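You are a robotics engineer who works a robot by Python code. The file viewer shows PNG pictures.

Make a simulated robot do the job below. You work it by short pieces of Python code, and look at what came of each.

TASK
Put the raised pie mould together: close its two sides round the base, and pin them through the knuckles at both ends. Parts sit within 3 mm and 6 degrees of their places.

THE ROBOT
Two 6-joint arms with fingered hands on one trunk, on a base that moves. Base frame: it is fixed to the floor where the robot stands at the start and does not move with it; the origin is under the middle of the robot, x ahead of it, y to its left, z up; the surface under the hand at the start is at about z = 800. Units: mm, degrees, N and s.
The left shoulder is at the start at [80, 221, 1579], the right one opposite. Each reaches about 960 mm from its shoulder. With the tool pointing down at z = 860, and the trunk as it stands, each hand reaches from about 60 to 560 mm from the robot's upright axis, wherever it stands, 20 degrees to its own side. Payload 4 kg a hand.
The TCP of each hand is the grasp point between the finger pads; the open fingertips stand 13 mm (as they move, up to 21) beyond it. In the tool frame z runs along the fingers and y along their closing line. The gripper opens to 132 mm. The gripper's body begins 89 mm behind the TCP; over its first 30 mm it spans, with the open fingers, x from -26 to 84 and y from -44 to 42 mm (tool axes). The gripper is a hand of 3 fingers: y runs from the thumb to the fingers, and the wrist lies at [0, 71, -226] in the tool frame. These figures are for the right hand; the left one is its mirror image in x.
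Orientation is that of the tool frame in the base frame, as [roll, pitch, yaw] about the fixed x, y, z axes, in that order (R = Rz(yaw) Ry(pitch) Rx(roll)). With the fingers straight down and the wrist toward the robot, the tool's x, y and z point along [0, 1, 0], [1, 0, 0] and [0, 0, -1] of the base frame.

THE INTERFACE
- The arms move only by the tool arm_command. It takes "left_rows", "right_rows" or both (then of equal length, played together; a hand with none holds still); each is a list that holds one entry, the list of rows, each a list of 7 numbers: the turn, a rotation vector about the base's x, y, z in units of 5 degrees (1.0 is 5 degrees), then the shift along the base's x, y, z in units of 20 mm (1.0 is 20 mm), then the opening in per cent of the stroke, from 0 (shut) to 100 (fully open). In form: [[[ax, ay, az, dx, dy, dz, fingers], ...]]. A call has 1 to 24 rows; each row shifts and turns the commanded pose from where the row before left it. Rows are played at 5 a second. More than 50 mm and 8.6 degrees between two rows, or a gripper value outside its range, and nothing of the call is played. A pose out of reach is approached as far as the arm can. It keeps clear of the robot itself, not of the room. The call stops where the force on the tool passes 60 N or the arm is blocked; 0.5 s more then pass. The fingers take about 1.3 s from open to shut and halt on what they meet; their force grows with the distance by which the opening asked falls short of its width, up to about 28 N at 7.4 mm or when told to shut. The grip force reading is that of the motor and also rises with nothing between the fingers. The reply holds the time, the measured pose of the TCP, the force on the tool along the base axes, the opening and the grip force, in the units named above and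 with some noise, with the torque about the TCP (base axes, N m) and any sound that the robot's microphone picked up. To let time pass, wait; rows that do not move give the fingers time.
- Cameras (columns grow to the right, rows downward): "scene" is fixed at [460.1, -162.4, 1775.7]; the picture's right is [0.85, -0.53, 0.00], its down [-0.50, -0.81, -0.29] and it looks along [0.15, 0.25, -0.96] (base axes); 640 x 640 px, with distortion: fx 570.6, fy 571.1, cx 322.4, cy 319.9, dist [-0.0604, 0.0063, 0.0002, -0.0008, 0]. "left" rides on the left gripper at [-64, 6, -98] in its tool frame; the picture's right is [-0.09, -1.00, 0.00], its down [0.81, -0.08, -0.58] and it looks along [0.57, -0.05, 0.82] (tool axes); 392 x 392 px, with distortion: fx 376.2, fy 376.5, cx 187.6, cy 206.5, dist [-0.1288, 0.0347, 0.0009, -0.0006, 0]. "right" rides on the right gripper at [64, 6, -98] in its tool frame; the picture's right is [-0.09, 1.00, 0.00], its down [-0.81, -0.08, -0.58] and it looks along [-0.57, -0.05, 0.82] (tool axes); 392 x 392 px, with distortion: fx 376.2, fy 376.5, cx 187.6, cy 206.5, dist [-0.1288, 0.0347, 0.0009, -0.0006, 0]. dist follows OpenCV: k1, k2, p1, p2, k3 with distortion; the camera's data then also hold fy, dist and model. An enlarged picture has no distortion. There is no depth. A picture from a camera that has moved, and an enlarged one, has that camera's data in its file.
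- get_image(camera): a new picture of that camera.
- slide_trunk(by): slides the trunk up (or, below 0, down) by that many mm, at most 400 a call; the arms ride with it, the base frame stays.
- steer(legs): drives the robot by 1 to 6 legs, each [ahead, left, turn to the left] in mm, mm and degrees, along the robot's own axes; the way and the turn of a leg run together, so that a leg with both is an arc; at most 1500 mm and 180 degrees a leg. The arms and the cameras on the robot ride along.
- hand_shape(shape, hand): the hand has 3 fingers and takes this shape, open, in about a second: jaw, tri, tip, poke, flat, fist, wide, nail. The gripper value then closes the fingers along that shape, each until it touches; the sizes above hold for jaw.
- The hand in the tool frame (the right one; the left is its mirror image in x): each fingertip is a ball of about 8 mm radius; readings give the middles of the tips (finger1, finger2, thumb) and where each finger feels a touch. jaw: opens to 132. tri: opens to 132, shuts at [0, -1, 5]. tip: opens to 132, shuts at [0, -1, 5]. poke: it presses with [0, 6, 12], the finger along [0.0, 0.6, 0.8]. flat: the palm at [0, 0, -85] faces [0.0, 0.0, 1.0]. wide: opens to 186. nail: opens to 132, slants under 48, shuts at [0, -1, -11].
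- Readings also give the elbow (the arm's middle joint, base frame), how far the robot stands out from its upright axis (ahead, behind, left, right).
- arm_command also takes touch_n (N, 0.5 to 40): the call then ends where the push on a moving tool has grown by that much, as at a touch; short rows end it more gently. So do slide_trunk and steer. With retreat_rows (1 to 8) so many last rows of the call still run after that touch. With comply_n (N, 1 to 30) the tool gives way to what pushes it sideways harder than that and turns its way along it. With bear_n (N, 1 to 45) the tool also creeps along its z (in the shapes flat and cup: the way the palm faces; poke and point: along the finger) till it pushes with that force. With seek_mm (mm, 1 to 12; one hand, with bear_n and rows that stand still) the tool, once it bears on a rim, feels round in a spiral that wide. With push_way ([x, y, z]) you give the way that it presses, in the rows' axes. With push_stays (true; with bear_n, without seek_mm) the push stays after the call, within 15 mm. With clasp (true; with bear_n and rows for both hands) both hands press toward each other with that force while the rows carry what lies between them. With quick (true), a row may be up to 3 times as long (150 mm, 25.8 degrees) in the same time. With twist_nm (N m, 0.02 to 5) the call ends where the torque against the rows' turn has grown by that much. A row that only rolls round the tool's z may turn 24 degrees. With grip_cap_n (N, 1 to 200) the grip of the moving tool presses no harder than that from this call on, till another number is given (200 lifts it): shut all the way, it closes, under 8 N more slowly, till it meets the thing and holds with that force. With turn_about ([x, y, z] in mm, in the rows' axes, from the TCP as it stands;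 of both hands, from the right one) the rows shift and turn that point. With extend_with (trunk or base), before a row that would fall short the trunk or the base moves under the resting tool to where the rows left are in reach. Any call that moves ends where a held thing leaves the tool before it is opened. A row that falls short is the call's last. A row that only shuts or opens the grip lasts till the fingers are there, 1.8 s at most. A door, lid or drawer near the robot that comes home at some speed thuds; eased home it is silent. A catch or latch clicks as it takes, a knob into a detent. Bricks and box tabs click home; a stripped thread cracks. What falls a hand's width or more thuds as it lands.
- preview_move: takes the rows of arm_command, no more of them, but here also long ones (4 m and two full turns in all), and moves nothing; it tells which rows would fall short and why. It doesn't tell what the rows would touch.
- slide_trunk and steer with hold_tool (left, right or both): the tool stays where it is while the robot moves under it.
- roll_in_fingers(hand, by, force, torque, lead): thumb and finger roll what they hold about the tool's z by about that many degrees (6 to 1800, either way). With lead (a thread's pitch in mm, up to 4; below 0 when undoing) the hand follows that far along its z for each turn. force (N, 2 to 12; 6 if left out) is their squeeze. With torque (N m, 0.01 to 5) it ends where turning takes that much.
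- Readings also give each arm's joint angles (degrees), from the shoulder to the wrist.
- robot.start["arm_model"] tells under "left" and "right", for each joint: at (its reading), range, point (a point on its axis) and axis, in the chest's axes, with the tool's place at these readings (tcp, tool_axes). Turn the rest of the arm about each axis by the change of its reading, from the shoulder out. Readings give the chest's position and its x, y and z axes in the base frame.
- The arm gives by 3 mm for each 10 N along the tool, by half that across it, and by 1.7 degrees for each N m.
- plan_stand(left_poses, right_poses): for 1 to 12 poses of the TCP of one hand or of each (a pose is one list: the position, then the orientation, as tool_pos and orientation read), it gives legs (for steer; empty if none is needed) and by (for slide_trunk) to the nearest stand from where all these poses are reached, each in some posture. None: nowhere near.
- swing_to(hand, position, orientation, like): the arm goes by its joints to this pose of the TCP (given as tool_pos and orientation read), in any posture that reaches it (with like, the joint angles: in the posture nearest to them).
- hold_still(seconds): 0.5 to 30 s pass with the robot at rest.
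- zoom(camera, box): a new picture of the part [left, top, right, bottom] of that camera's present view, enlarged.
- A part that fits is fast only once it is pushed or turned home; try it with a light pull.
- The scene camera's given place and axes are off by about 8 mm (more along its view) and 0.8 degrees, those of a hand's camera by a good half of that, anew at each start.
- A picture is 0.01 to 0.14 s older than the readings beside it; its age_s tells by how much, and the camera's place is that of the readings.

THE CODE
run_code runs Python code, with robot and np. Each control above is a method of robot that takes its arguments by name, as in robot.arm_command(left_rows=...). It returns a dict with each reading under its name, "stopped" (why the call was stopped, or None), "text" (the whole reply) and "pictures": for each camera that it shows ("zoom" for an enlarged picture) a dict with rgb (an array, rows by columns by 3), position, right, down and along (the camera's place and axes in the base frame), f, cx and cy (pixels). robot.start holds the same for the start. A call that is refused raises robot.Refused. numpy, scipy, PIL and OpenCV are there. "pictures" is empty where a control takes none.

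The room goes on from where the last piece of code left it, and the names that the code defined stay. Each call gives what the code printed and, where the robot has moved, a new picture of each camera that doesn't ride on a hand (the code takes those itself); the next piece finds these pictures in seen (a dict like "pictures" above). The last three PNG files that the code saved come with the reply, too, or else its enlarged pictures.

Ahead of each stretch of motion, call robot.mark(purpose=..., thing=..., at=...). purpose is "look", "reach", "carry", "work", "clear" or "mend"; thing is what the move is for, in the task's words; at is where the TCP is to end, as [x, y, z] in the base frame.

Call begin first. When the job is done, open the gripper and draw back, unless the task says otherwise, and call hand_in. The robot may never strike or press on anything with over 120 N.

Request:
begin()

```text
The code runs in /workdir/runs/start0.
t: 0.0
left_tool_pos: [728.2, 221.4, 1047.9]
left_orientation: [151.4, 0.0, 90.0]
left_ft_force: [-0.4, -0.4, 0.3]
left_moment: [-0.02, 0.0, -0.02]
left_finger_gap: 132.1
left_finger_force: 0.1
left_shape: jaw
left_fingertips: [[-12.0, 74.6, 4.6], [12.1, 73.9, 6.0], [-0.2, -75.3, 4.0]]
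left_joint angles: [0.0, 36.6, 0.0, 56.7, 0.0, -104.6, 0.0]
left_elbow: [332.5, 222.8, 1298.9]
right_tool_pos: [633.9, -248.2, 1003.0]
right_orientation: [-179.9, -0.1, 90.0]
right_ft_force: [0.2, -0.3, 0.3]
right_moment: [0.01, 0.01, -0.01]
right_finger_gap: 131.8
right_finger_force: 0.0
right_shape: jaw
right_fingertips: [[11.6, 74.1, 4.6], [-11.7, 74.2, 5.6], [0.2, -75.3, 4.1]]
right_joint angles: [2.5, 46.6, 0.0, 29.6, -1.8, -116.1, -2.7]
right_elbow: [377.6, -234.1, 1348.6]
trunk travel left (down, up): [-831.0, 9.0]
robot x, y, heading: [0.1, 1.5, 0.1]
stands out: [807.0, 290.0, 292.0, 296.0]
chest position: [6.7, 0.1, 1579.3]
chest axes: [[1.0, 0.0, -0.0038], [0.0, 1.0, 0.0001], [0.0038, -0.0001, 1.0]]
at 0 s; pictures: scene
```

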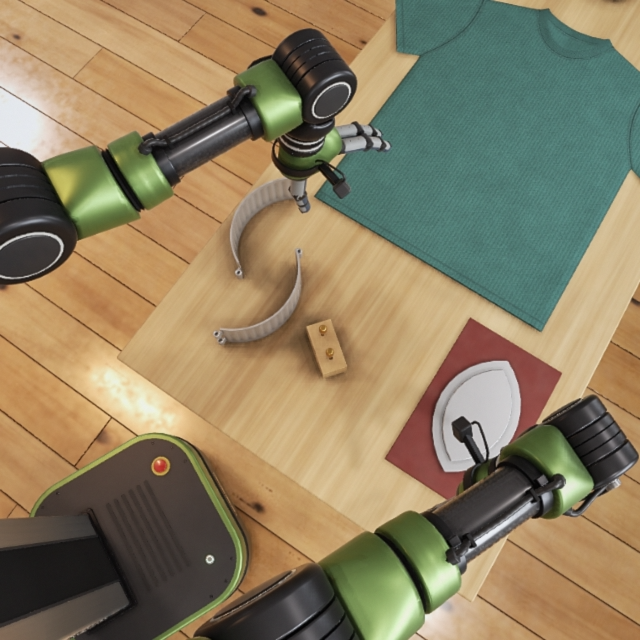

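```python
import numpy as np, cv2
from PIL import Image
print(robot.start.keys())
print({k:v for k,v in robot.start['pictures']['scene'].items() if k!='rgb'})
print(robot.start['arm_model'])
def save(p,name):
    Image.fromarray(p['rgb']).save(name)
Z={}
for n,b in dict(sides=[190,160,390,360],base=[380,310,580,510],pins=[285,305,365,385]).items():
    r=robot.zoom(camera='scene',box=b)
    Z[n]=r['pictures']['zoom']; save(Z[n],n+'.png')
    print(n,Z[n]['rgb'].shape,{k:v for k,v in Z[n].items() if k!='rgb'})
```

```text
dict_keys(['stopped', 'text', 't', 'left_tool_pos', 'left_orientation', 'left_ft_force', 'left_moment', 'left_finger_gap', 'left_finger_force', 'left_shape', 'left_fingertips', 'left_joint angles', 'left_elbow', 'right_tool_pos', 'right_orientation', 'right_ft_force', 'right_moment', 'right_finger_gap', 'right_finger_force', 'right_shape', 'right_fingertips', 'right_joint angles', 'right_elbow', 'trunk travel left (down, up)', 'robot x, y, heading', 'stands out', 'chest position', 'chest axes', 'pictures', 'arm_model'])
{'position': array([ 460.1, -162.4, 1775.7]), 'right': array([ 0.8506, -0.5259,  0.    ]), 'down': array([-0.5031, -0.8137, -0.2911]), 'along': array([ 0.1531,  0.2476, -0.9567]), 'f': 570.6, 'cx': 322.4, 'cy': 319.9, 'fy': 571.1, 'dist': array([-0.0604,  0.0063,  0.0002, -0.0008,  0.    ]), 'model': 'radial', 'age_s': 0.086}
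{'left': {'at': [0.0, 36.64, 0.0, 56.71, 0.0, -104.55, 0.0], 'range': [[-107.0, 107.0], [-66.0, 124.0], [0.0, 0.0], [2.0, 147.0], [-164.0, 164.0], [-115.0, 115.0], [-172.0, 172.0]], 'point': [[73.7, 221.0, 104.0], [74.0, 221.0, 0.4], [141.5, 220.9, -89.6], [329.3, 220.9, -276.9], [440.9, 220.9, -307.9], [673.0, 220.9, -293.5], [659.7, 220.9, -362.2]], 'axis': [[-0.0038, 0.0001, 1.0], [0.0, -1.0, 0.0001], [0.0, 0.0, 0.0], [0.0, -1.0, 0.0001], [-0.9981, 0.0, -0.0622], [0.0, -1.0, 0.0], [0.1905, 0.0, 0.9817]], 'slides': [False, False, False, False, False, False, False], 'tcp': [720.6, 220.9, -525.1], 'tool_axes': [[0.0001, 1.0, 0.0], [0.8745, 0.0, 0.485], [0.485, 0.0, -0.8745]]}, 'right': {'at': [2.49, 46.64, 0.0, 29.61, -1.78, -116.08, -2.69], 'range': [[-107.0, 107.0], [-66.0, 124.0], [0.0, 0.0], [2.0, 147.0], [-164.0, 164.0], [-115.0, 115.0], [-172.0, 172.0]], 'point': [[73.7, -220.7, 104.1], [74.0, -220.7, 0.4], [156.1, -224.3, -76.5], [373.3, -233.7, -228.3], [470.8, -237.9, -290.8], [696.7, -247.7, -345.2], [652.0, -247.7, -399.1]], 'axis': [[0.0038, -0.0001, -1.0], [-0.0434, -0.9991, -0.0001], [0.0, 0.0, 0.0], [-0.0434, -0.9991, -0.0001], [0.9713, -0.0422, -0.234], [-0.0361, -0.9989, 0.03], [-0.6381, -0.0001, -0.77]], 'slides': [False, False, False, False, False, False, False], 'tcp': [627.3, -247.7, -571.2], 'tool_axes': [[0.0, 1.0, -0.0001], [1.0, 0.0, 0.0061], [0.0061, -0.0001, -1.0]]}}
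sides (640, 640, 3) {'position': array([ 460.1, -162.4, 1775.7]), 'right': array([ 0.8506, -0.5259,  0.    ]), 'down': array([-0.5031, -0.8137, -0.2911]), 'along': array([ 0.1531,  0.2476, -0.9567]), 'f': 1812.9, 'cx': 423.7, 'cy': 511.9, 'age_s': 0.086}
base (640, 640, 3) {'position': array([ 460.1, -162.4, 1775.7]), 'right': array([ 0.8506, -0.5259,  0.    ]), 'down': array([-0.5031, -0.8137, -0.2911]), 'along': array([ 0.1531,  0.2476, -0.9567]), 'f': 1779.4, 'cx': -180.0, 'cy': 33.5, 'age_s': 0.086}
pins (640, 640, 3) {'position': array([ 460.1, -162.4, 1775.7]), 'right': array([ 0.8506, -0.5259,  0.    ]), 'down': array([-0.5031, -0.8137, -0.2911]), 'along': array([ 0.1531,  0.2476, -0.9567]), 'f': 4559.8, 'cx': 298.7, 'cy': 119.3, 'age_s': 0.086}
at 0 s; pictures: sides.png, base.png, pins.png
```

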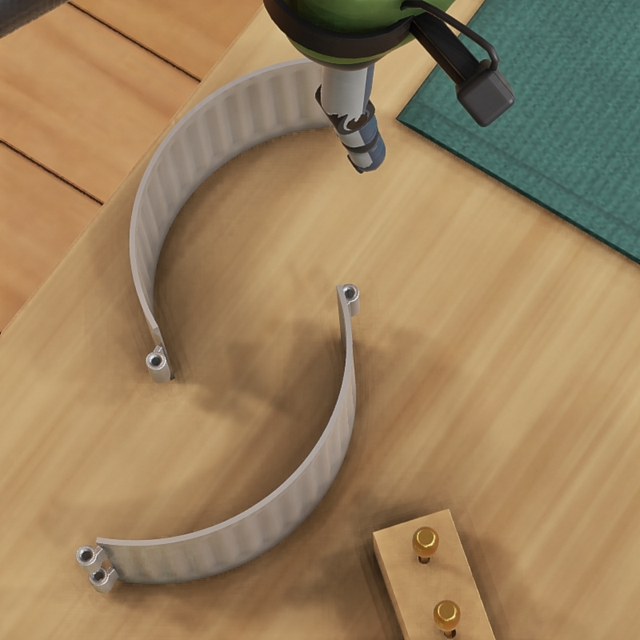

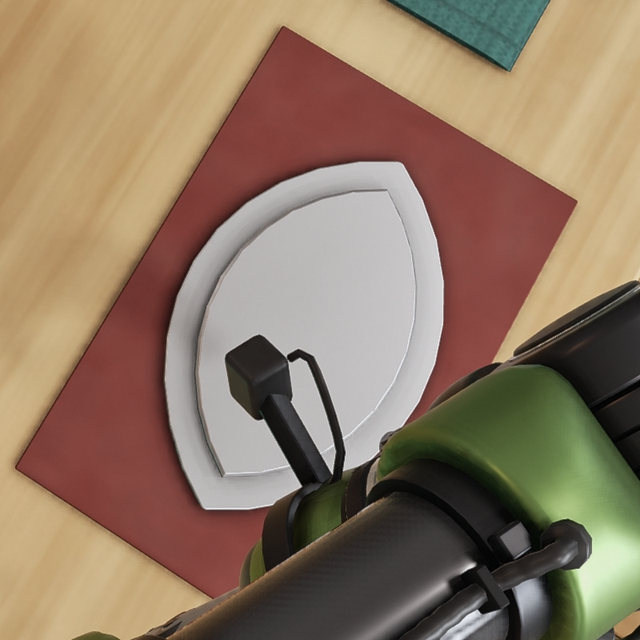

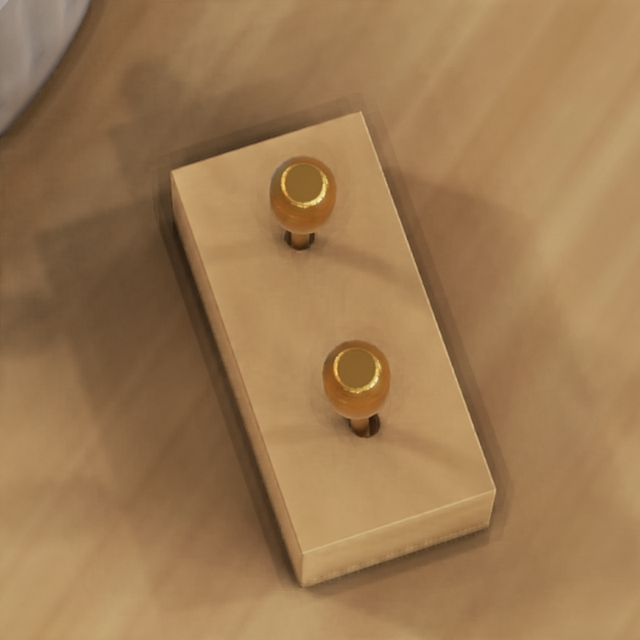

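```python
H={}
for n in ['left','right']:
    r=robot.get_image(camera=n)
    H[n]=r['pictures'][n]
    print(n,{k:v for k,v in H[n].items() if k!='rgb'})
    Image.fromarray(H[n]['rgb']).resize((784,784),Image.LANCZOS).save(n+'.png')
```

```text
left {'position': array([ 687. ,  156.7, 1135.7]), 'right': array([-0.874 , -0.094 , -0.4766]), 'down': array([-0.3431,  0.814 ,  0.4687]), 'along': array([ 0.3439,  0.5732, -0.7437]), 'f': 376.2, 'cx': 187.6, 'cy': 206.5, 'fy': 376.5, 'dist': array([-0.1288,  0.0347,  0.0009, -0.0006,  0.    ]), 'model': 'radial', 'age_s': 0.104}
right {'position': array([ 640.5, -182.7, 1100.6]), 'right': array([ 0.9957, -0.0925, -0.0018]), 'down': array([-0.0747, -0.8158,  0.5735]), 'along': array([-0.0545, -0.5709, -0.8192]), 'f': 376.2, 'cx': 187.6, 'cy': 206.5, 'fy': 376.5, 'dist': array([-0.1288,  0.0347,  0.0009, -0.0006,  0.    ]), 'model': 'radial', 'age_s': 0.083}
at 0 s; pictures: left.png, right.png
```

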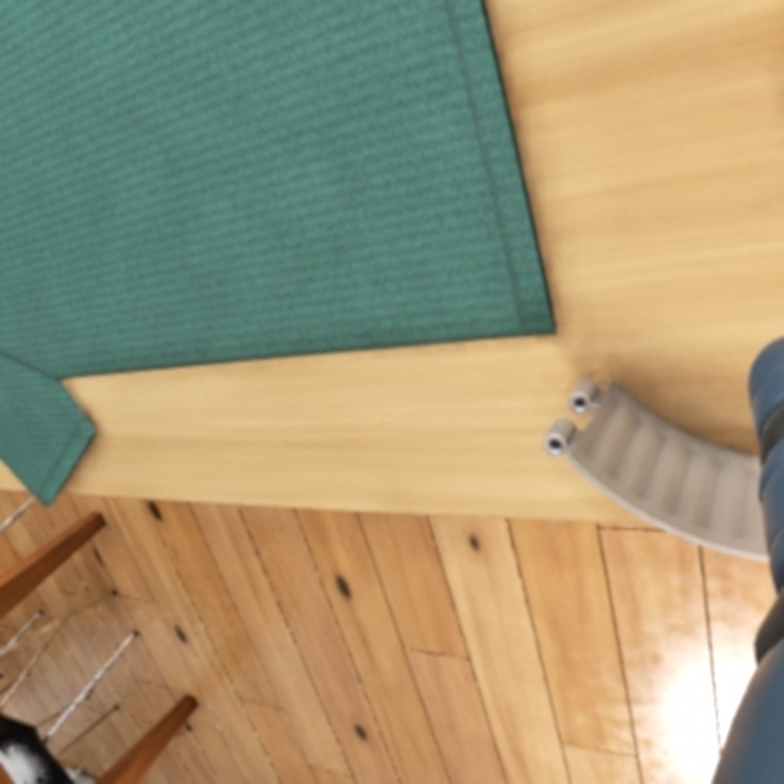

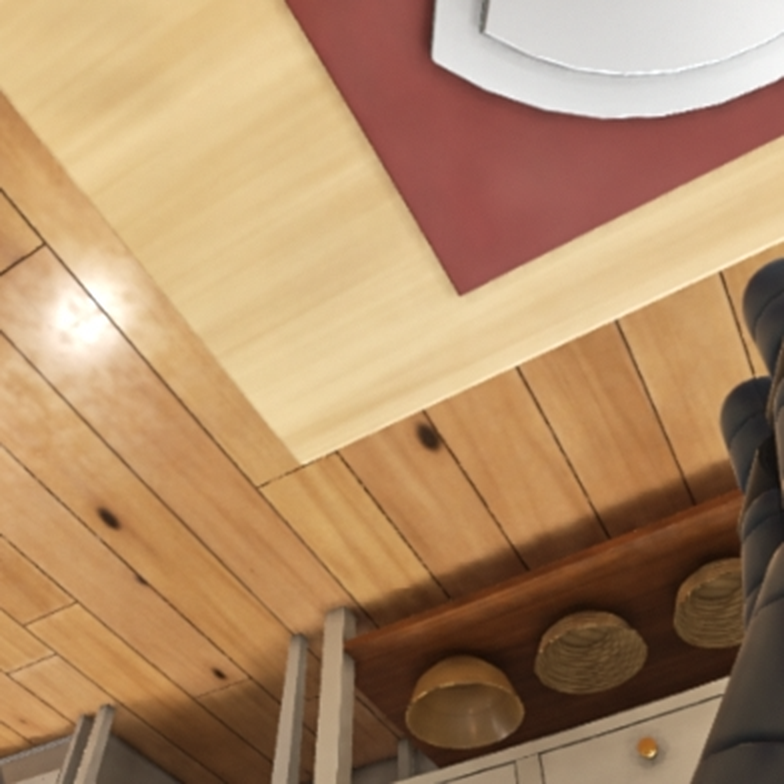

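```python
def zoom(cam,box,name=None):
    r=robot.zoom(camera=cam,box=[int(v) for v in box]); p=r['pictures']['zoom']
    if name: save(p,name+'.png')
    return p
def ray(p,u,v):
    if 'dist' in p:
        K=np.array([[p['f'],0,p['cx']],[0,p['fy'],p['cy']],[0,0,1]])
        x,y=cv2.undistortPoints(np.array([[[u,v]]],float),K,np.array(p['dist']))[0,0]
    else:
        x=(u-p['cx'])/p['f']; y=(v-p['cy'])/p['f']
    d=np.array(p['along'])+x*np.array(p['right'])+y*np.array(p['down'])
    return np.array(p['position'],float),d/np.linalg.norm(d)
def onz(p,u,v,z):
    o,d=ray(p,u,v); return o+d*(z-o[2])/d[2]
def proj(p,P):
    P=np.atleast_2d(P)-p['position']
    x=P@p['right']/(P@p['along']); y=P@p['down']/(P@p['along'])
    if 'dist' in p:
        k1,k2,p1,p2,k3=p['dist']; r2=x*x+y*y; s=1+k1*r2+k2*r2*r2
        x,y=x*s+2*p1*x*y+p2*(r2+2*x*x), y*s+p1*(r2+2*y*y)+2*p2*x*y
    return np.c_[x*p['f']+p['cx'],y*p.get('fy',p['f'])+p['cy']]
def tri(obs):
    A=np.zeros((3,3));b=np.zeros(3);R=[]
    for p,u,v in obs:
        o,d=ray(p,u,v);M=np.eye(3)-np.outer(d,d);A+=M;b+=M@o;R.append((o,M))
    X=np.linalg.solve(A,b);return X,[np.linalg.norm(M@(X-o)) for o,M in R]
np.set_printoptions(precision=1,suppress=True)
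Z['k1']=zoom('scene',[200,300,270,370],'k1')
Z['k2']=zoom('scene',[220,220,320,320],'k2')
Z['k3']=zoom('left',[260,165,380,285],'k3')
```

```text
at 0 s; pictures: k1.png, k2.png, k3.png
```

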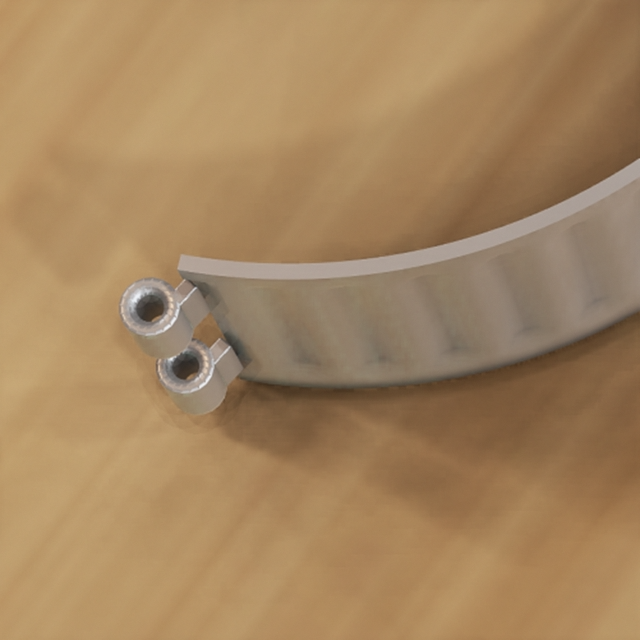

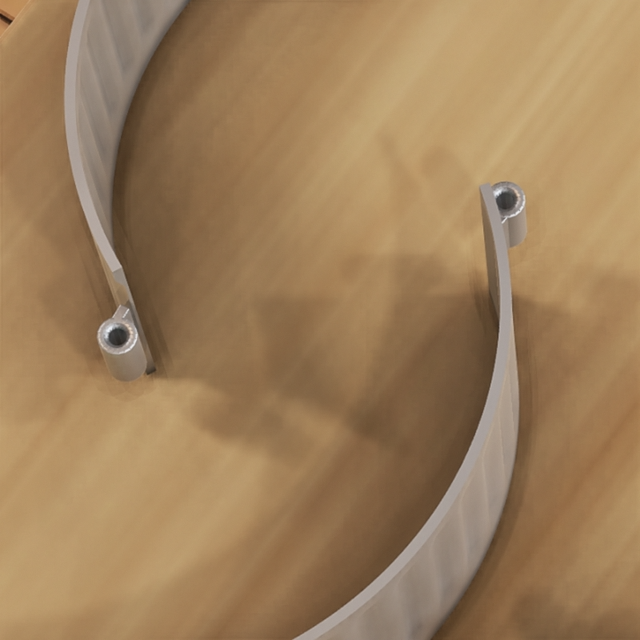

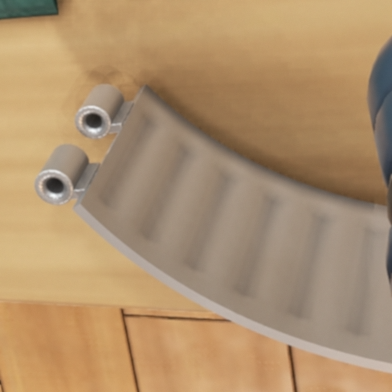

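```python
S0=robot.start['pictures']['scene']
print('table corner',onz(S0,118,358,800),onz(S0,471,601,800), onz(H['right'],150,232,800))
print('shirt corner',tri([(Z['sides'],397,119),(H['left'],555/2,331/2)]))
print('mat corner',onz(H['right'],460/2,296/2,802),[onz(Z['base'],*p,802) for p in [(283,26),(577,202),(15,467)]])
print('base tip outer',tri([(Z['base'],204,509),(H['right'],433/2,62/2)]))
print('base tip inner',tri([(Z['base'],224,474),(H['right'],486/2,33/2)]))
for z in [805,810]:
  print('base',z,[onz(Z['base'],*p,z) for p in [(204,509),(402,162),(224,474),(387,190)]])
print('side near bottom',onz(Z['k1'],240,378,800), 'top',[onz(Z['k1'],181,262,z) for z in (840,850,860,870)])
print('side far bottom',onz(Z['k2'],152,373,800), 'top',[onz(Z['k2'],118,272,z) for z in (840,850,860,870)])
print('k3 bottom',onz(Z['k3'],146,86,800), 'top',[onz(Z['k3'],77,206,z) for z in (840,850,860,870)])
print('block bottom',onz(Z['pins'],303,587,800),onz(Z['pins'],490,526,800),'top',[onz(Z['pins'],303,552,z) for z in (820,825,830,840)])
Z['b1']=zoom('right',[200,0,392,192],'b1')
Z['b2']=zoom('scene',[425,425,485,485],'b2')
Z['b3']=zoom('scene',[470,345,530,405],'b3')
```

```text
table corner [272.6 220.1 800. ] [ 572.2 -428.2  800. ] [ 579.1 -420.4  800. ]
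shirt corner (array([769.9, 377.8, 678.6]), [np.float64(9.46754608817919), np.float64(9.467546088179562)])
mat corner [ 663.5 -331.8  802. ] [array([843.8, -46. , 802. ]), array([ 922.4, -215. ,  802. ]), array([ 577.4, -170.2,  802. ])]
base tip outer (array([ 660.8, -244.3,  745.1]), [np.float64(1.3279337163152547), np.float64(1.3279337163150677)])
base tip inner (array([ 687.9, -237.3,  716.7]), [np.float64(0.6702680999366709), np.float64(0.6702680999367185)])
base 805 [array([ 649.9, -240.6,  805. ]), array([ 852.2, -145.7,  805. ]), array([ 669.3, -231.5,  805. ]), array([ 835.5, -154. ,  805. ])]
base 810 [array([ 648.9, -240.2,  810. ]), array([ 850.2, -145.8,  810. ]), array([ 668.2, -231.1,  810. ]), array([ 833.6, -154.1,  810. ])]
side near bottom [450.6 145.8 800. ] top [array([452.5, 158.7, 840. ]), array([452.5, 155.3, 850. ]), array([452.6, 151.9, 860. ]), array([452.7, 148.4, 870. ])]
side far bottom [535.5 233.8 800. ] top [array([539.1, 248.6, 840. ]), array([538.3, 244.2, 850. ]), array([537.4, 239.8, 860. ]), array([536.6, 235.4, 870. ])]
k3 bottom [716.1 342.5 800. ] top [array([720.8, 367.1, 840. ]), array([719.7, 360. , 850. ]), array([718.5, 352.8, 860. ]), array([717.4, 345.7, 870. ])]
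block bottom [561.3  -0.6 800. ] [603.  -10.5 800. ] top [array([563.2,   2.5, 820. ]), array([562.6,   1.7, 825. ]), array([562.1,   0.8, 830. ]), array([561. ,  -0.9, 840. ])]
at 0 s; pictures: b1.png, b2.png, b3.png
```

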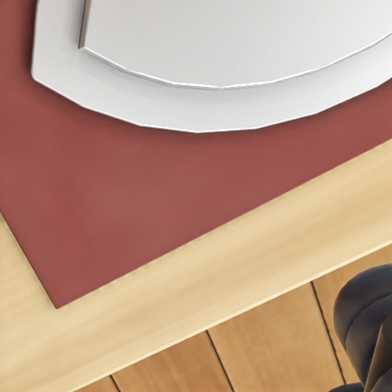

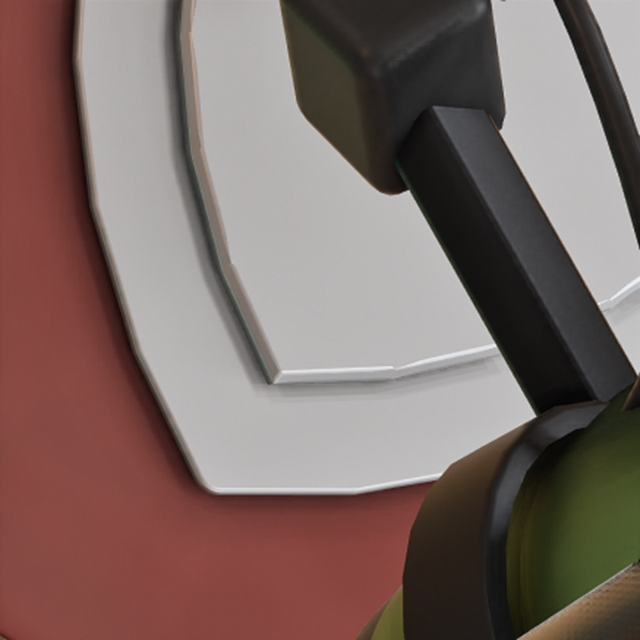

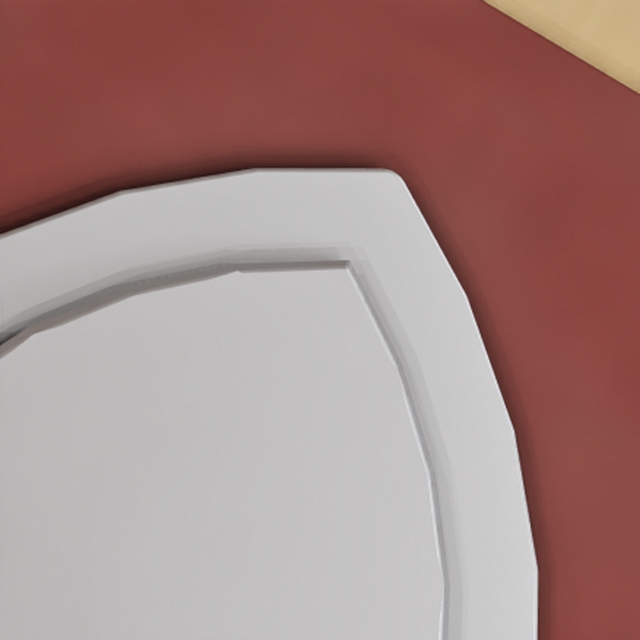

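```python
from scipy.spatial.transform import Rotation as Rot
def Rof(o): return Rot.from_euler('xyz',o,degrees=True).as_matrix()
st=robot.start
Rl=Rof(st['left_orientation']);Pl=np.array(st['left_tool_pos'])
tips=[Pl+Rl@np.array(t) for t in st['left_fingertips']]
print(tips)
Z['f']=zoom('scene',[285,115,405,235])
im=Z['f']['rgb'].copy()
for t in tips:
    q=proj(Z['f'],t)[0]; d=np.linalg.norm(t-Z['f']['position']); print(q,d)
    cv2.circle(im,tuple(int(round(x)) for x in q),int(8*Z['f']['f']/d),(255,0,0),1)
Image.fromarray(im).save('f.png')
Z['a2']=zoom('scene',[265,235,335,305],'a2')
Z['b4']=zoom('scene',[205,225,265,285],'b4')
```

```text
[array([ 795.9,  209.4, 1079.6]), array([ 796. ,  233.5, 1078. ]), array([ 664. ,  221.2, 1008.3])]
[533.3  90.5] 857.6661211178024
[483.9  29.2] 869.6610691077977
[100.9 419.5] 881.7951428572743
at 0 s; pictures: f.png, a2.png, b4.png
```

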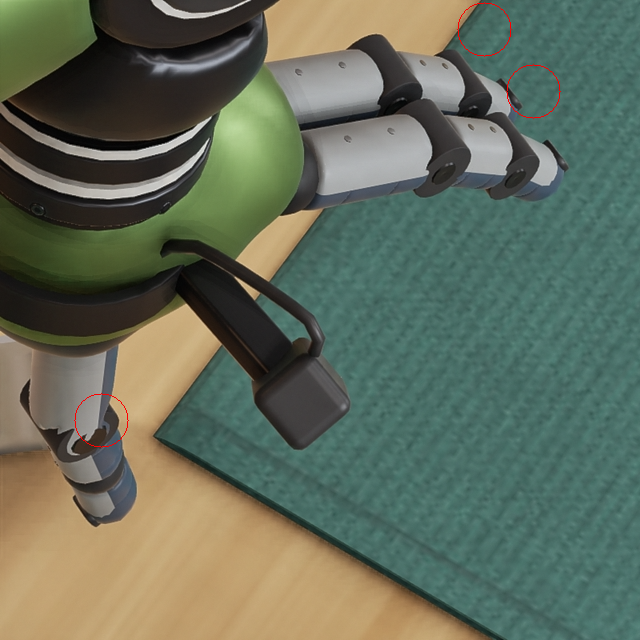

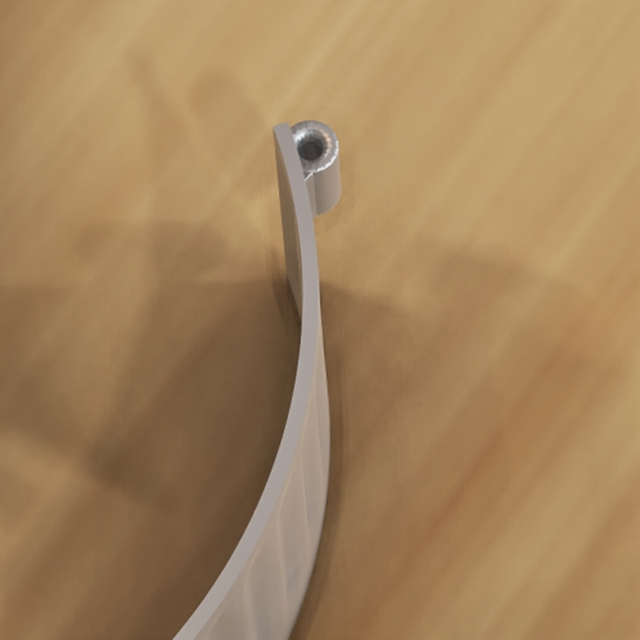

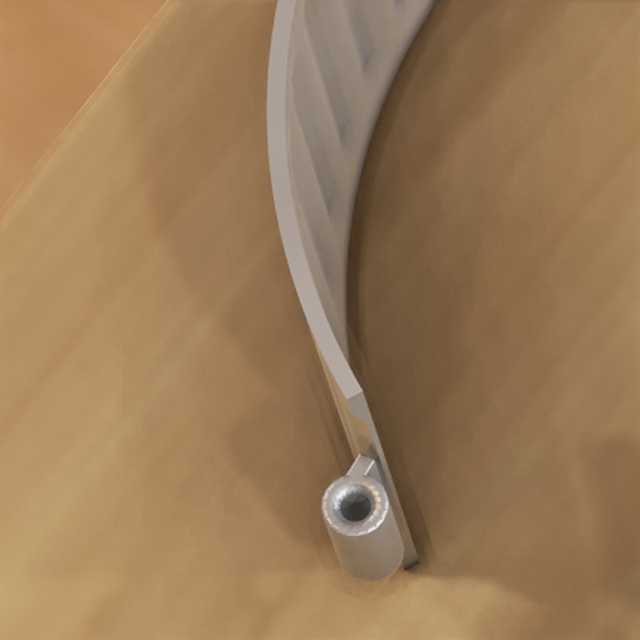

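```python
from scipy.optimize import least_squares
for k in H: H[k]['cam']=k
for k in Z: Z[k]['cam']='scene'
Z['k3']['cam']='left'; Z['b1']['cam']='right'
def zoom(cam,box,name=None):
    r=robot.zoom(camera=cam,box=[int(v) for v in box]); p=r['pictures']['zoom']; p['cam']=cam
    p['read']={k:v for k,v in r.items() if k not in('pictures','text')}
    if name: save(p,name+'.png')
    return p
S0['cam']='scene'
CAL={'scene':np.zeros(6),'left':np.zeros(6),'right':np.zeros(6)}
def cor(p,c=None):
    c=CAL[p['cam']] if c is None else c
    R=np.c_[p['right'],p['down'],p['along']]
    U,_,Vt=np.linalg.svd(R);R=U@Vt
    q=dict(p); q['position']=np.array(p['position'])+R@c[:3]
    R2=R@Rot.from_rotvec(np.radians(c[3:])).as_matrix()
    q['right'],q['down'],q['along']=R2.T
    return q
Z['sc1']=zoom('scene',[290,170,350,230],'sc1')
Z['sc2']=zoom('left',[245,135,310,200],'sc2')
Z['sc3']=zoom('scene',[440,570,500,630],'sc3')
```

```text
at 0 s; pictures: sc1.png, sc2.png, sc3.png
```

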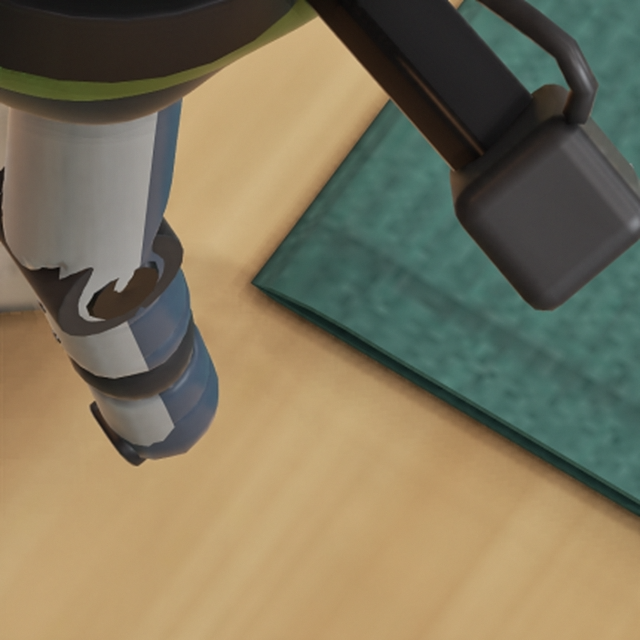

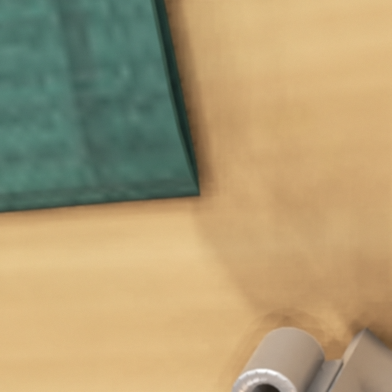

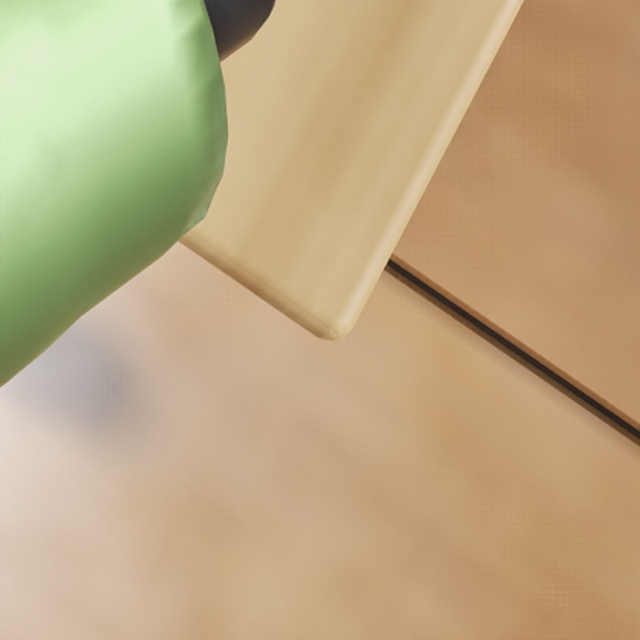

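```python
# observations: (name, picture, u, v, sigma_mm)
OBS=[('f1',Z['f'],538,172,1.2),('f2',Z['f'],494,103,2.),('th',Z['sc1'],165,402,1.2),
 ('shirt',Z['sc1'],253,283,.6),('shirt',Z['sc2'],199,195,.6),
 ('tc',Z['sc3'],335,340,1.5),('tc',H['right'],150,232,1.5),
 ('ot_n',Z['b2'],208,492,.7),('ot_n',Z['b1'],32,77,.7),
 ('it_n',Z['b2'],279,380,.7),('it_n',Z['b1'],84,47,.7)]
FIX={'f1':(tips[0],(1,1,1)),'f2':(tips[1],(1,1,1)),'th':(tips[2],(1,1,1))}
ZREL={'shirt':(3,1.5),'tc':(-2,2),'ot_n':(6,3),'it_n':(11,4)}
PTS={}; ZT=[800.]
def ba(verbose=True,zprior=(800,4)):
    names=sorted({o[0] for o in OBS})
    x0=[*CAL['scene'],*CAL['left'],*CAL['right'],ZT[0]]
    for n in names:
        if n in PTS: X=PTS[n]
        elif n in FIX: X=FIX[n][0]
        else:
            o=[o for o in OBS if o[0]==n][0]; X=onz(cor(o[1]),o[2],o[3],820)
        x0+=list(X)
    def f(x,det=False):
        C={'scene':x[:6],'left':x[6:12],'right':x[12:18]};zt=x[18]
        P={n:x[19+3*i:22+3*i] for i,n in enumerate(names)}
        r=[];cache={};D=[]
        for n,p,u,v,s in OBS:
            if id(p) not in cache: cache[id(p)]=cor(p,C[p['cam']])
            q=cache[id(p)]
            e=(proj(q,P[n])[0]-[u,v])*np.linalg.norm(P[n]-q['position'])/q['f']
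            r+=list(e/s);D.append((n,p['cam'],e))
        for n,(X,s) in FIX.items():
            if n in P: r+=list((P[n]-X)/np.array(s))
        for n,(dz,s) in ZREL.items():
            if n in P: r.append((P[n][2]-zt-dz)/s)
        r+=list(C['scene']/[6,6,10,.6,.6,.6])+list(C['left']/[3,3,4,.35,.35,.35])+list(C['right']/[3,3,4,.35,.35,.35])
        r.append((zt-zprior[0])/zprior[1])
        if det: return C,zt,P,D
        return np.array(r)
    s=least_squares(f,np.array(x0))
    C,zt,P,D=f(s.x,True);CAL.update(C);ZT[0]=zt;PTS.update(P)
    if verbose:
        with np.printoptions(precision=2):
            print(C,zt,s.cost)
            for n in names: print(n,P[n],[ (c[0],e) for m,c,e in D if m==n])
ba()
print('B double end bottom',onz(cor(Z['k3']),146,86,ZT[0]))
```

```text
{'scene': array([ -4.65,  -7.23, -10.28,   0.69,   0.15,   0.02]), 'left': array([ 1.85,  3.34, -0.22, -0.29,  0.16,  0.09]), 'right': array([ 0.72, -2.33, -3.17,  0.16,  0.05, -0.  ])} 799.4348224335864 5.973522993608962
f1 [ 795.94  209.07 1079.42] [('s', array([-0.29, -0.41]))]
f2 [ 796.44  233.54 1078.26] [('s', array([-1.48,  1.33]))]
it_n [ 677.26 -218.65  809.99] [('s', array([ 0.03, -0.1 ])), ('r', array([-0.06,  0.06]))]
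ot_n [ 658.08 -227.33  806.32] [('s', array([0.02, 0.29])), ('r', array([ 0.11, -0.24]))]
shirt [743.88 331.47 802.34] [('s', array([0.14, 0.03])), ('l', array([0.07, 0.13]))]
tc [ 579.84 -419.03  797.17] [('s', array([-0.08, -0.18])), ('r', array([-0.03,  0.32]))]
th [ 663.71  220.7  1008.02] [('s', array([-0.02, -0.92]))]
B double end bottom [711.7 347.4 799.4]
at 0 s; pictures: none, as the robot has not moved
```

```python
Z['A']=zoom('scene',[205,243,312,350]); Z['B']=zoom('scene',[215,175,322,282])
for k,pt in [('k1',(300,271)),('a2',(310,280)),('b4',(278,130))]:
    print(Z[k]['rgb'][pt[1],pt[0]])
def rim(p,col,tol=7):
    im=cv2.GaussianBlur(p['rgb'],(0,0),0.8).astype(float)
    m=(np.abs(im-col).max(2)<tol).astype(np.uint8)
    m=cv2.morphologyEx(m,cv2.MORPH_OPEN,np.ones((3,3),np.uint8))
    n,l,s,c=cv2.connectedComponentsWithStats(m)
    return l==1+np.argmax(s[1:,4])
col=Z['k1']['rgb'][271,300].astype(float)
out=[]
for k in 'AB':
    m=rim(Z[k],col); im=Z[k]['rgb'].copy(); im[m]=[255,0,0]; out.append(im); Z[k]['m']=m
Image.fromarray(np.hstack(out)).save('o.png')
Image.fromarray(np.hstack([Z['A']['rgb'],Z['B']['rgb']])).save('o2.png')
```

```text
[177 164 153]
[169 161 157]
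[173 161 152]
at 0 s; pictures: o.png, o2.png
```

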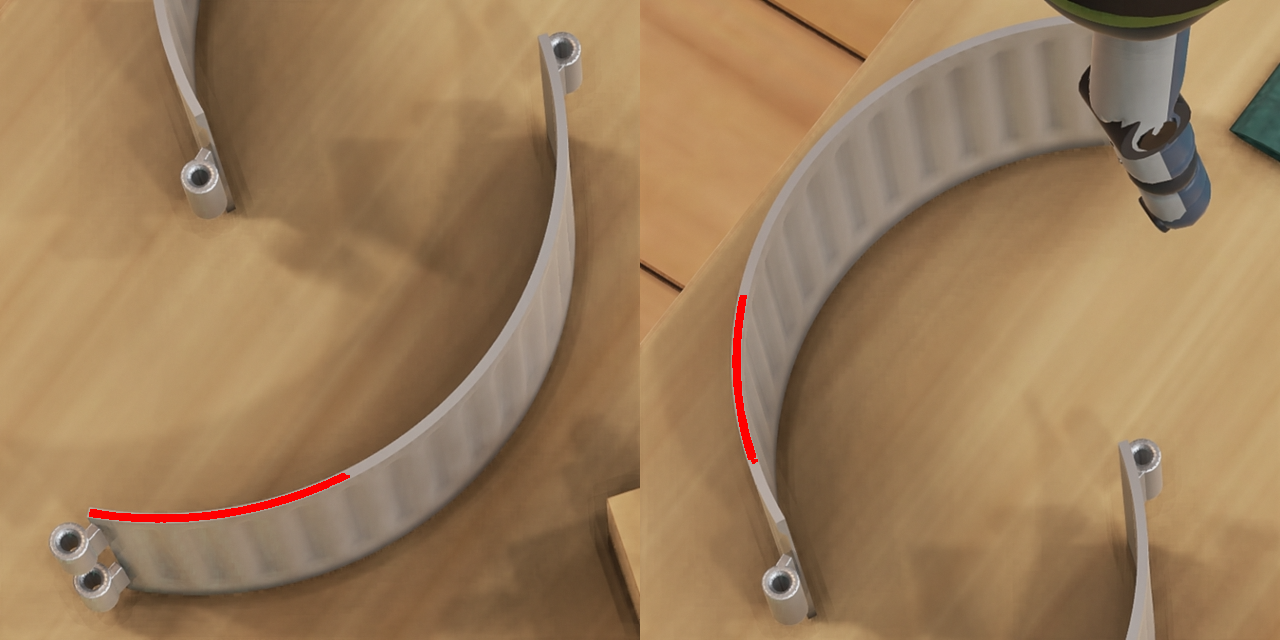

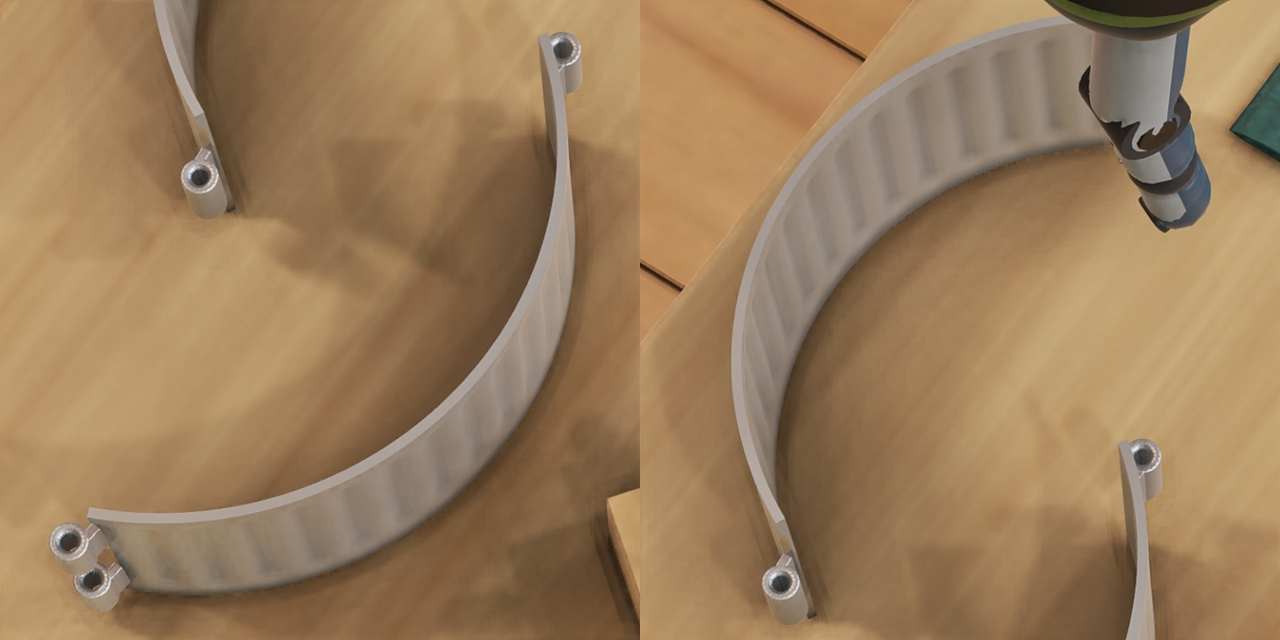

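```python
from scipy.ndimage import map_coordinates
def satimg(p):
    im=cv2.GaussianBlur(p['rgb'].astype(np.float32),(0,0),0.9)
    return (im[...,0]-im[...,2])/(im.sum(2)/3+1)
def refine_edge(img,pts,w=7):
    pts=np.array(pts,float);out=[]
    t=np.gradient(pts,axis=0);t/=np.linalg.norm(t,axis=1)[:,None];n=np.c_[-t[:,1],t[:,0]]
    s=np.arange(-w,w+.01,.25)
    for p,nn in zip(pts,n):
        q=p+s[:,None]*nn
        v=map_coordinates(img,[q[:,1],q[:,0]],order=1)
        g=np.abs(np.gradient(v));g=np.convolve(g,np.ones(5)/5,'same');out.append(q[np.argmax(g)])
    return np.array(out)
sa,sb=satimg(Z['A']),satimg(Z['B'])
Ain=refine_edge(sa,[(100,509),(160,513),(220,510),(280,496),(340,473),(400,437),(450,395),(495,340),(528,275),(548,215),(555,175)])
Abot=refine_edge(sa,[(150,592),(200,595),(260,590),(320,575),(380,549),(440,507),(490,458),(530,400),(558,340)])
Bout=refine_edge(sb,[(118,490),(102,440),(92,370),(100,300),(122,230),(160,165),(210,110),(270,65),(340,32),(400,18)])
Bbot=refine_edge(sb,[(137,440),(142,390),(165,325),(205,265),(255,218),(320,178),(390,155),(440,147)])
def frame(c,th): 
    a=np.array([np.cos(np.radians(th)),np.sin(np.radians(th)),0]);n=np.array([-a[1],a[0],0]);return np.array([c[0],c[1],0]),a,n
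def sidefit(x,show=False):
    cA,thA,cB,thB=x[0:2],x[2],x[3:5],x[5]; Ri,d,t,h,Lk,zk1,zk2,zk3,Le,ye=x[6:]
    zt=ZT[0];r=[]
    def circ(p,pts,c,th,s,R,z):
        o,a,n=frame(c,th);C=o-s*d*n;q=cor(p)
        return [np.linalg.norm((onz(q,u,v,z)-C)[:2])-R for u,v in pts]
    r+=circ(Z['A'],Ain,cA,thA,-1,Ri,zt+h)+[.5*e for e in circ(Z['A'],Abot,cA,thA,-1,Ri+t,zt)]
    r+=circ(Z['B'],Bout,cB,thB,1,Ri+t,zt+h)+[.5*e for e in circ(Z['B'],Bbot,cB,thB,1,Ri,zt)]
    def pt(p,uv,c,th,la,ln,z,w=1):
        o,a,n=frame(c,th);return list(w*(onz(cor(p),*uv,zt+z)-(o+la*a+ln*n))[:2])
    r+=pt(Z['k1'],(149,305),cA,thA,-Lk,0,zk3)+pt(Z['k1'],(185,365),cA,thA,-Lk,0,zk1)+pt(Z['a2'],(312,147),cA,thA,Lk,0,zk2)
    r+=pt(Z['b4'],(355,505),cB,thB,-Lk,0,zk2)+pt(Z['k3'],(54,185),cB,thB,Lk,0,zk3,.5)+pt(Z['k3'],(93,120),cB,thB,Lk,0,zk1,.5)
    r+=pt(Z['k1'],(181,254),cA,thA,-Le,-ye,h)+pt(Z['a2'],(274,126),cA,thA,Le,-ye,h)+pt(Z['b4'],(362,392),cB,thB,-Le,ye,h)+pt(Z['b4'],(419,563),cB,thB,-Le,ye,0)
    r+=pt(Z['k3'],(146,86),cB,thB,Le,ye,0,.5)
    r+=circ(Z['k1'],[(178,269),(300,279)],cA,thA,-1,Ri+t,zt+h)+circ(Z['b4'],[(286,130)],cB,thB,1,Ri,zt+h)
    r.append(np.hypot(Le,ye+d)-Ri)
    return np.array(r)
s=least_squares(sidefit,[545,180,13,630,295,30,100,45,3,68,104,20,43,66,92,1],loss='soft_l1',f_scale=.5)
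print(dict(zip('cAx cAy thA cBx cBy thB Ri d t h Lk zk1 zk2 zk3 Le ye'.split(),s.x.round(1))));print(s.fun)
SF=s.x
```

```text
{'cAx': np.float64(549.9), 'cAy': np.float64(197.1), 'thA': np.float64(17.5), 'cBx': np.float64(629.0), 'cBy': np.float64(300.7), 'thB': np.float64(28.9), 'Ri': np.float64(110.0), 'd': np.float64(54.7), 't': np.float64(3.3), 'h': np.float64(74.7), 'Lk': np.float64(105.1), 'zk1': np.float64(23.7), 'zk2': np.float64(47.7), 'zk3': np.float64(64.1), 'Le': np.float64(95.2), 'ye': np.float64(0.8)}
[-0.   0.1  0.   0.1  0.1 -0.  -0.  -0.1 -0.1 -0.2 -0.2  0.1  0.2  0.
  0.1  0.1 -0.  -0.  -0.1 -0.1  0.1 -0.1 -0.1  0.   0.   0.1  0.   0.2
 -0.1  0.   0.2  0.1  0.2  0.1  0.1 -0.  -0.  -0.1  0.2  0.2 -0.1  0.
  0.2 -0.3  0.   0.1  0.3 -0.2  0.2 -0.1  0.2 -0.3  0.1  0.   0.1 -0.2
 -0.2 -0.2 -0.2  0.  -0.2 -0.  -0.1  0.2]
at 0 s; pictures: none, as the robot has not moved
```

```python
Z['base6']=zoom('scene',[420,355,540,475]);Z['base6b']=zoom('scene',[420,350,550,480])
Image.fromarray(Z['base6b']['rgb']).resize((1280,1280),Image.LANCZOS).save('o.png')
for z in (810,):
  a=onz(cor(Z['b2']),279,374,z);b=onz(cor(Z['b3']),348,265,z);print(a,b,np.linalg.norm(a-b),(a+b)/2,np.degrees(np.arctan2(*(b-a)[1::-1])))
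a=onz(cor(Z['b2']),208,491,806);b=onz(cor(Z['b3']),397,170,806);print(a,b,np.linalg.norm(a-b),(a+b)/2,np.degrees(np.arctan2(*(b-a)[1::-1])))
q=cor(Z['pins'])
print('block bottom',onz(q,303,587,ZT[0]),onz(q,490,526,ZT[0]),'top',[onz(q,303,552,z) for z in (820,825,830,835,840)])
for zb in (830,):
    print('holes',onz(q,299,238,zb),onz(q,364,425,zb))
    for z in (860,865,870,875,880,885):print(z,onz(q,304,184,z),onz(q,357,369,z))
```

```text
[ 677.7 -217.9  810. ] [ 845.7 -139.8  810. ] 185.21895238131455 [ 761.7 -178.9  810. ] 24.94398960208386
[ 658.4 -227.   806. ] [ 864.3 -131.   806. ] 227.24575564412345 [ 761.4 -179.   806. ] 24.989009891620213
block bottom [569.5  16.5 799.4] [611.9   6.4 799.4] top [array([571.2,  19.4, 820. ]), array([570.6,  18.5, 825. ]), array([570.1,  17.6, 830. ]), array([569.5,  16.7, 835. ]), array([568.9,  15.8, 840. ])]
holes [606.2  77.4 830. ] [596.   34.4 830. ]
860 [608.7  79.7 860. ] [596.8  39.4 860. ]
865 [607.9  78.4 865. ] [596.   38.3 865. ]
870 [607.1  77.2 870. ] [595.3  37.3 870. ]
875 [606.3  75.9 875. ] [594.6  36.2 875. ]
880 [605.5  74.6 880. ] [593.8  35.2 880. ]
885 [604.7  73.3 885. ] [593.1  34.1 885. ]
at 0 s; pictures: o.png
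```

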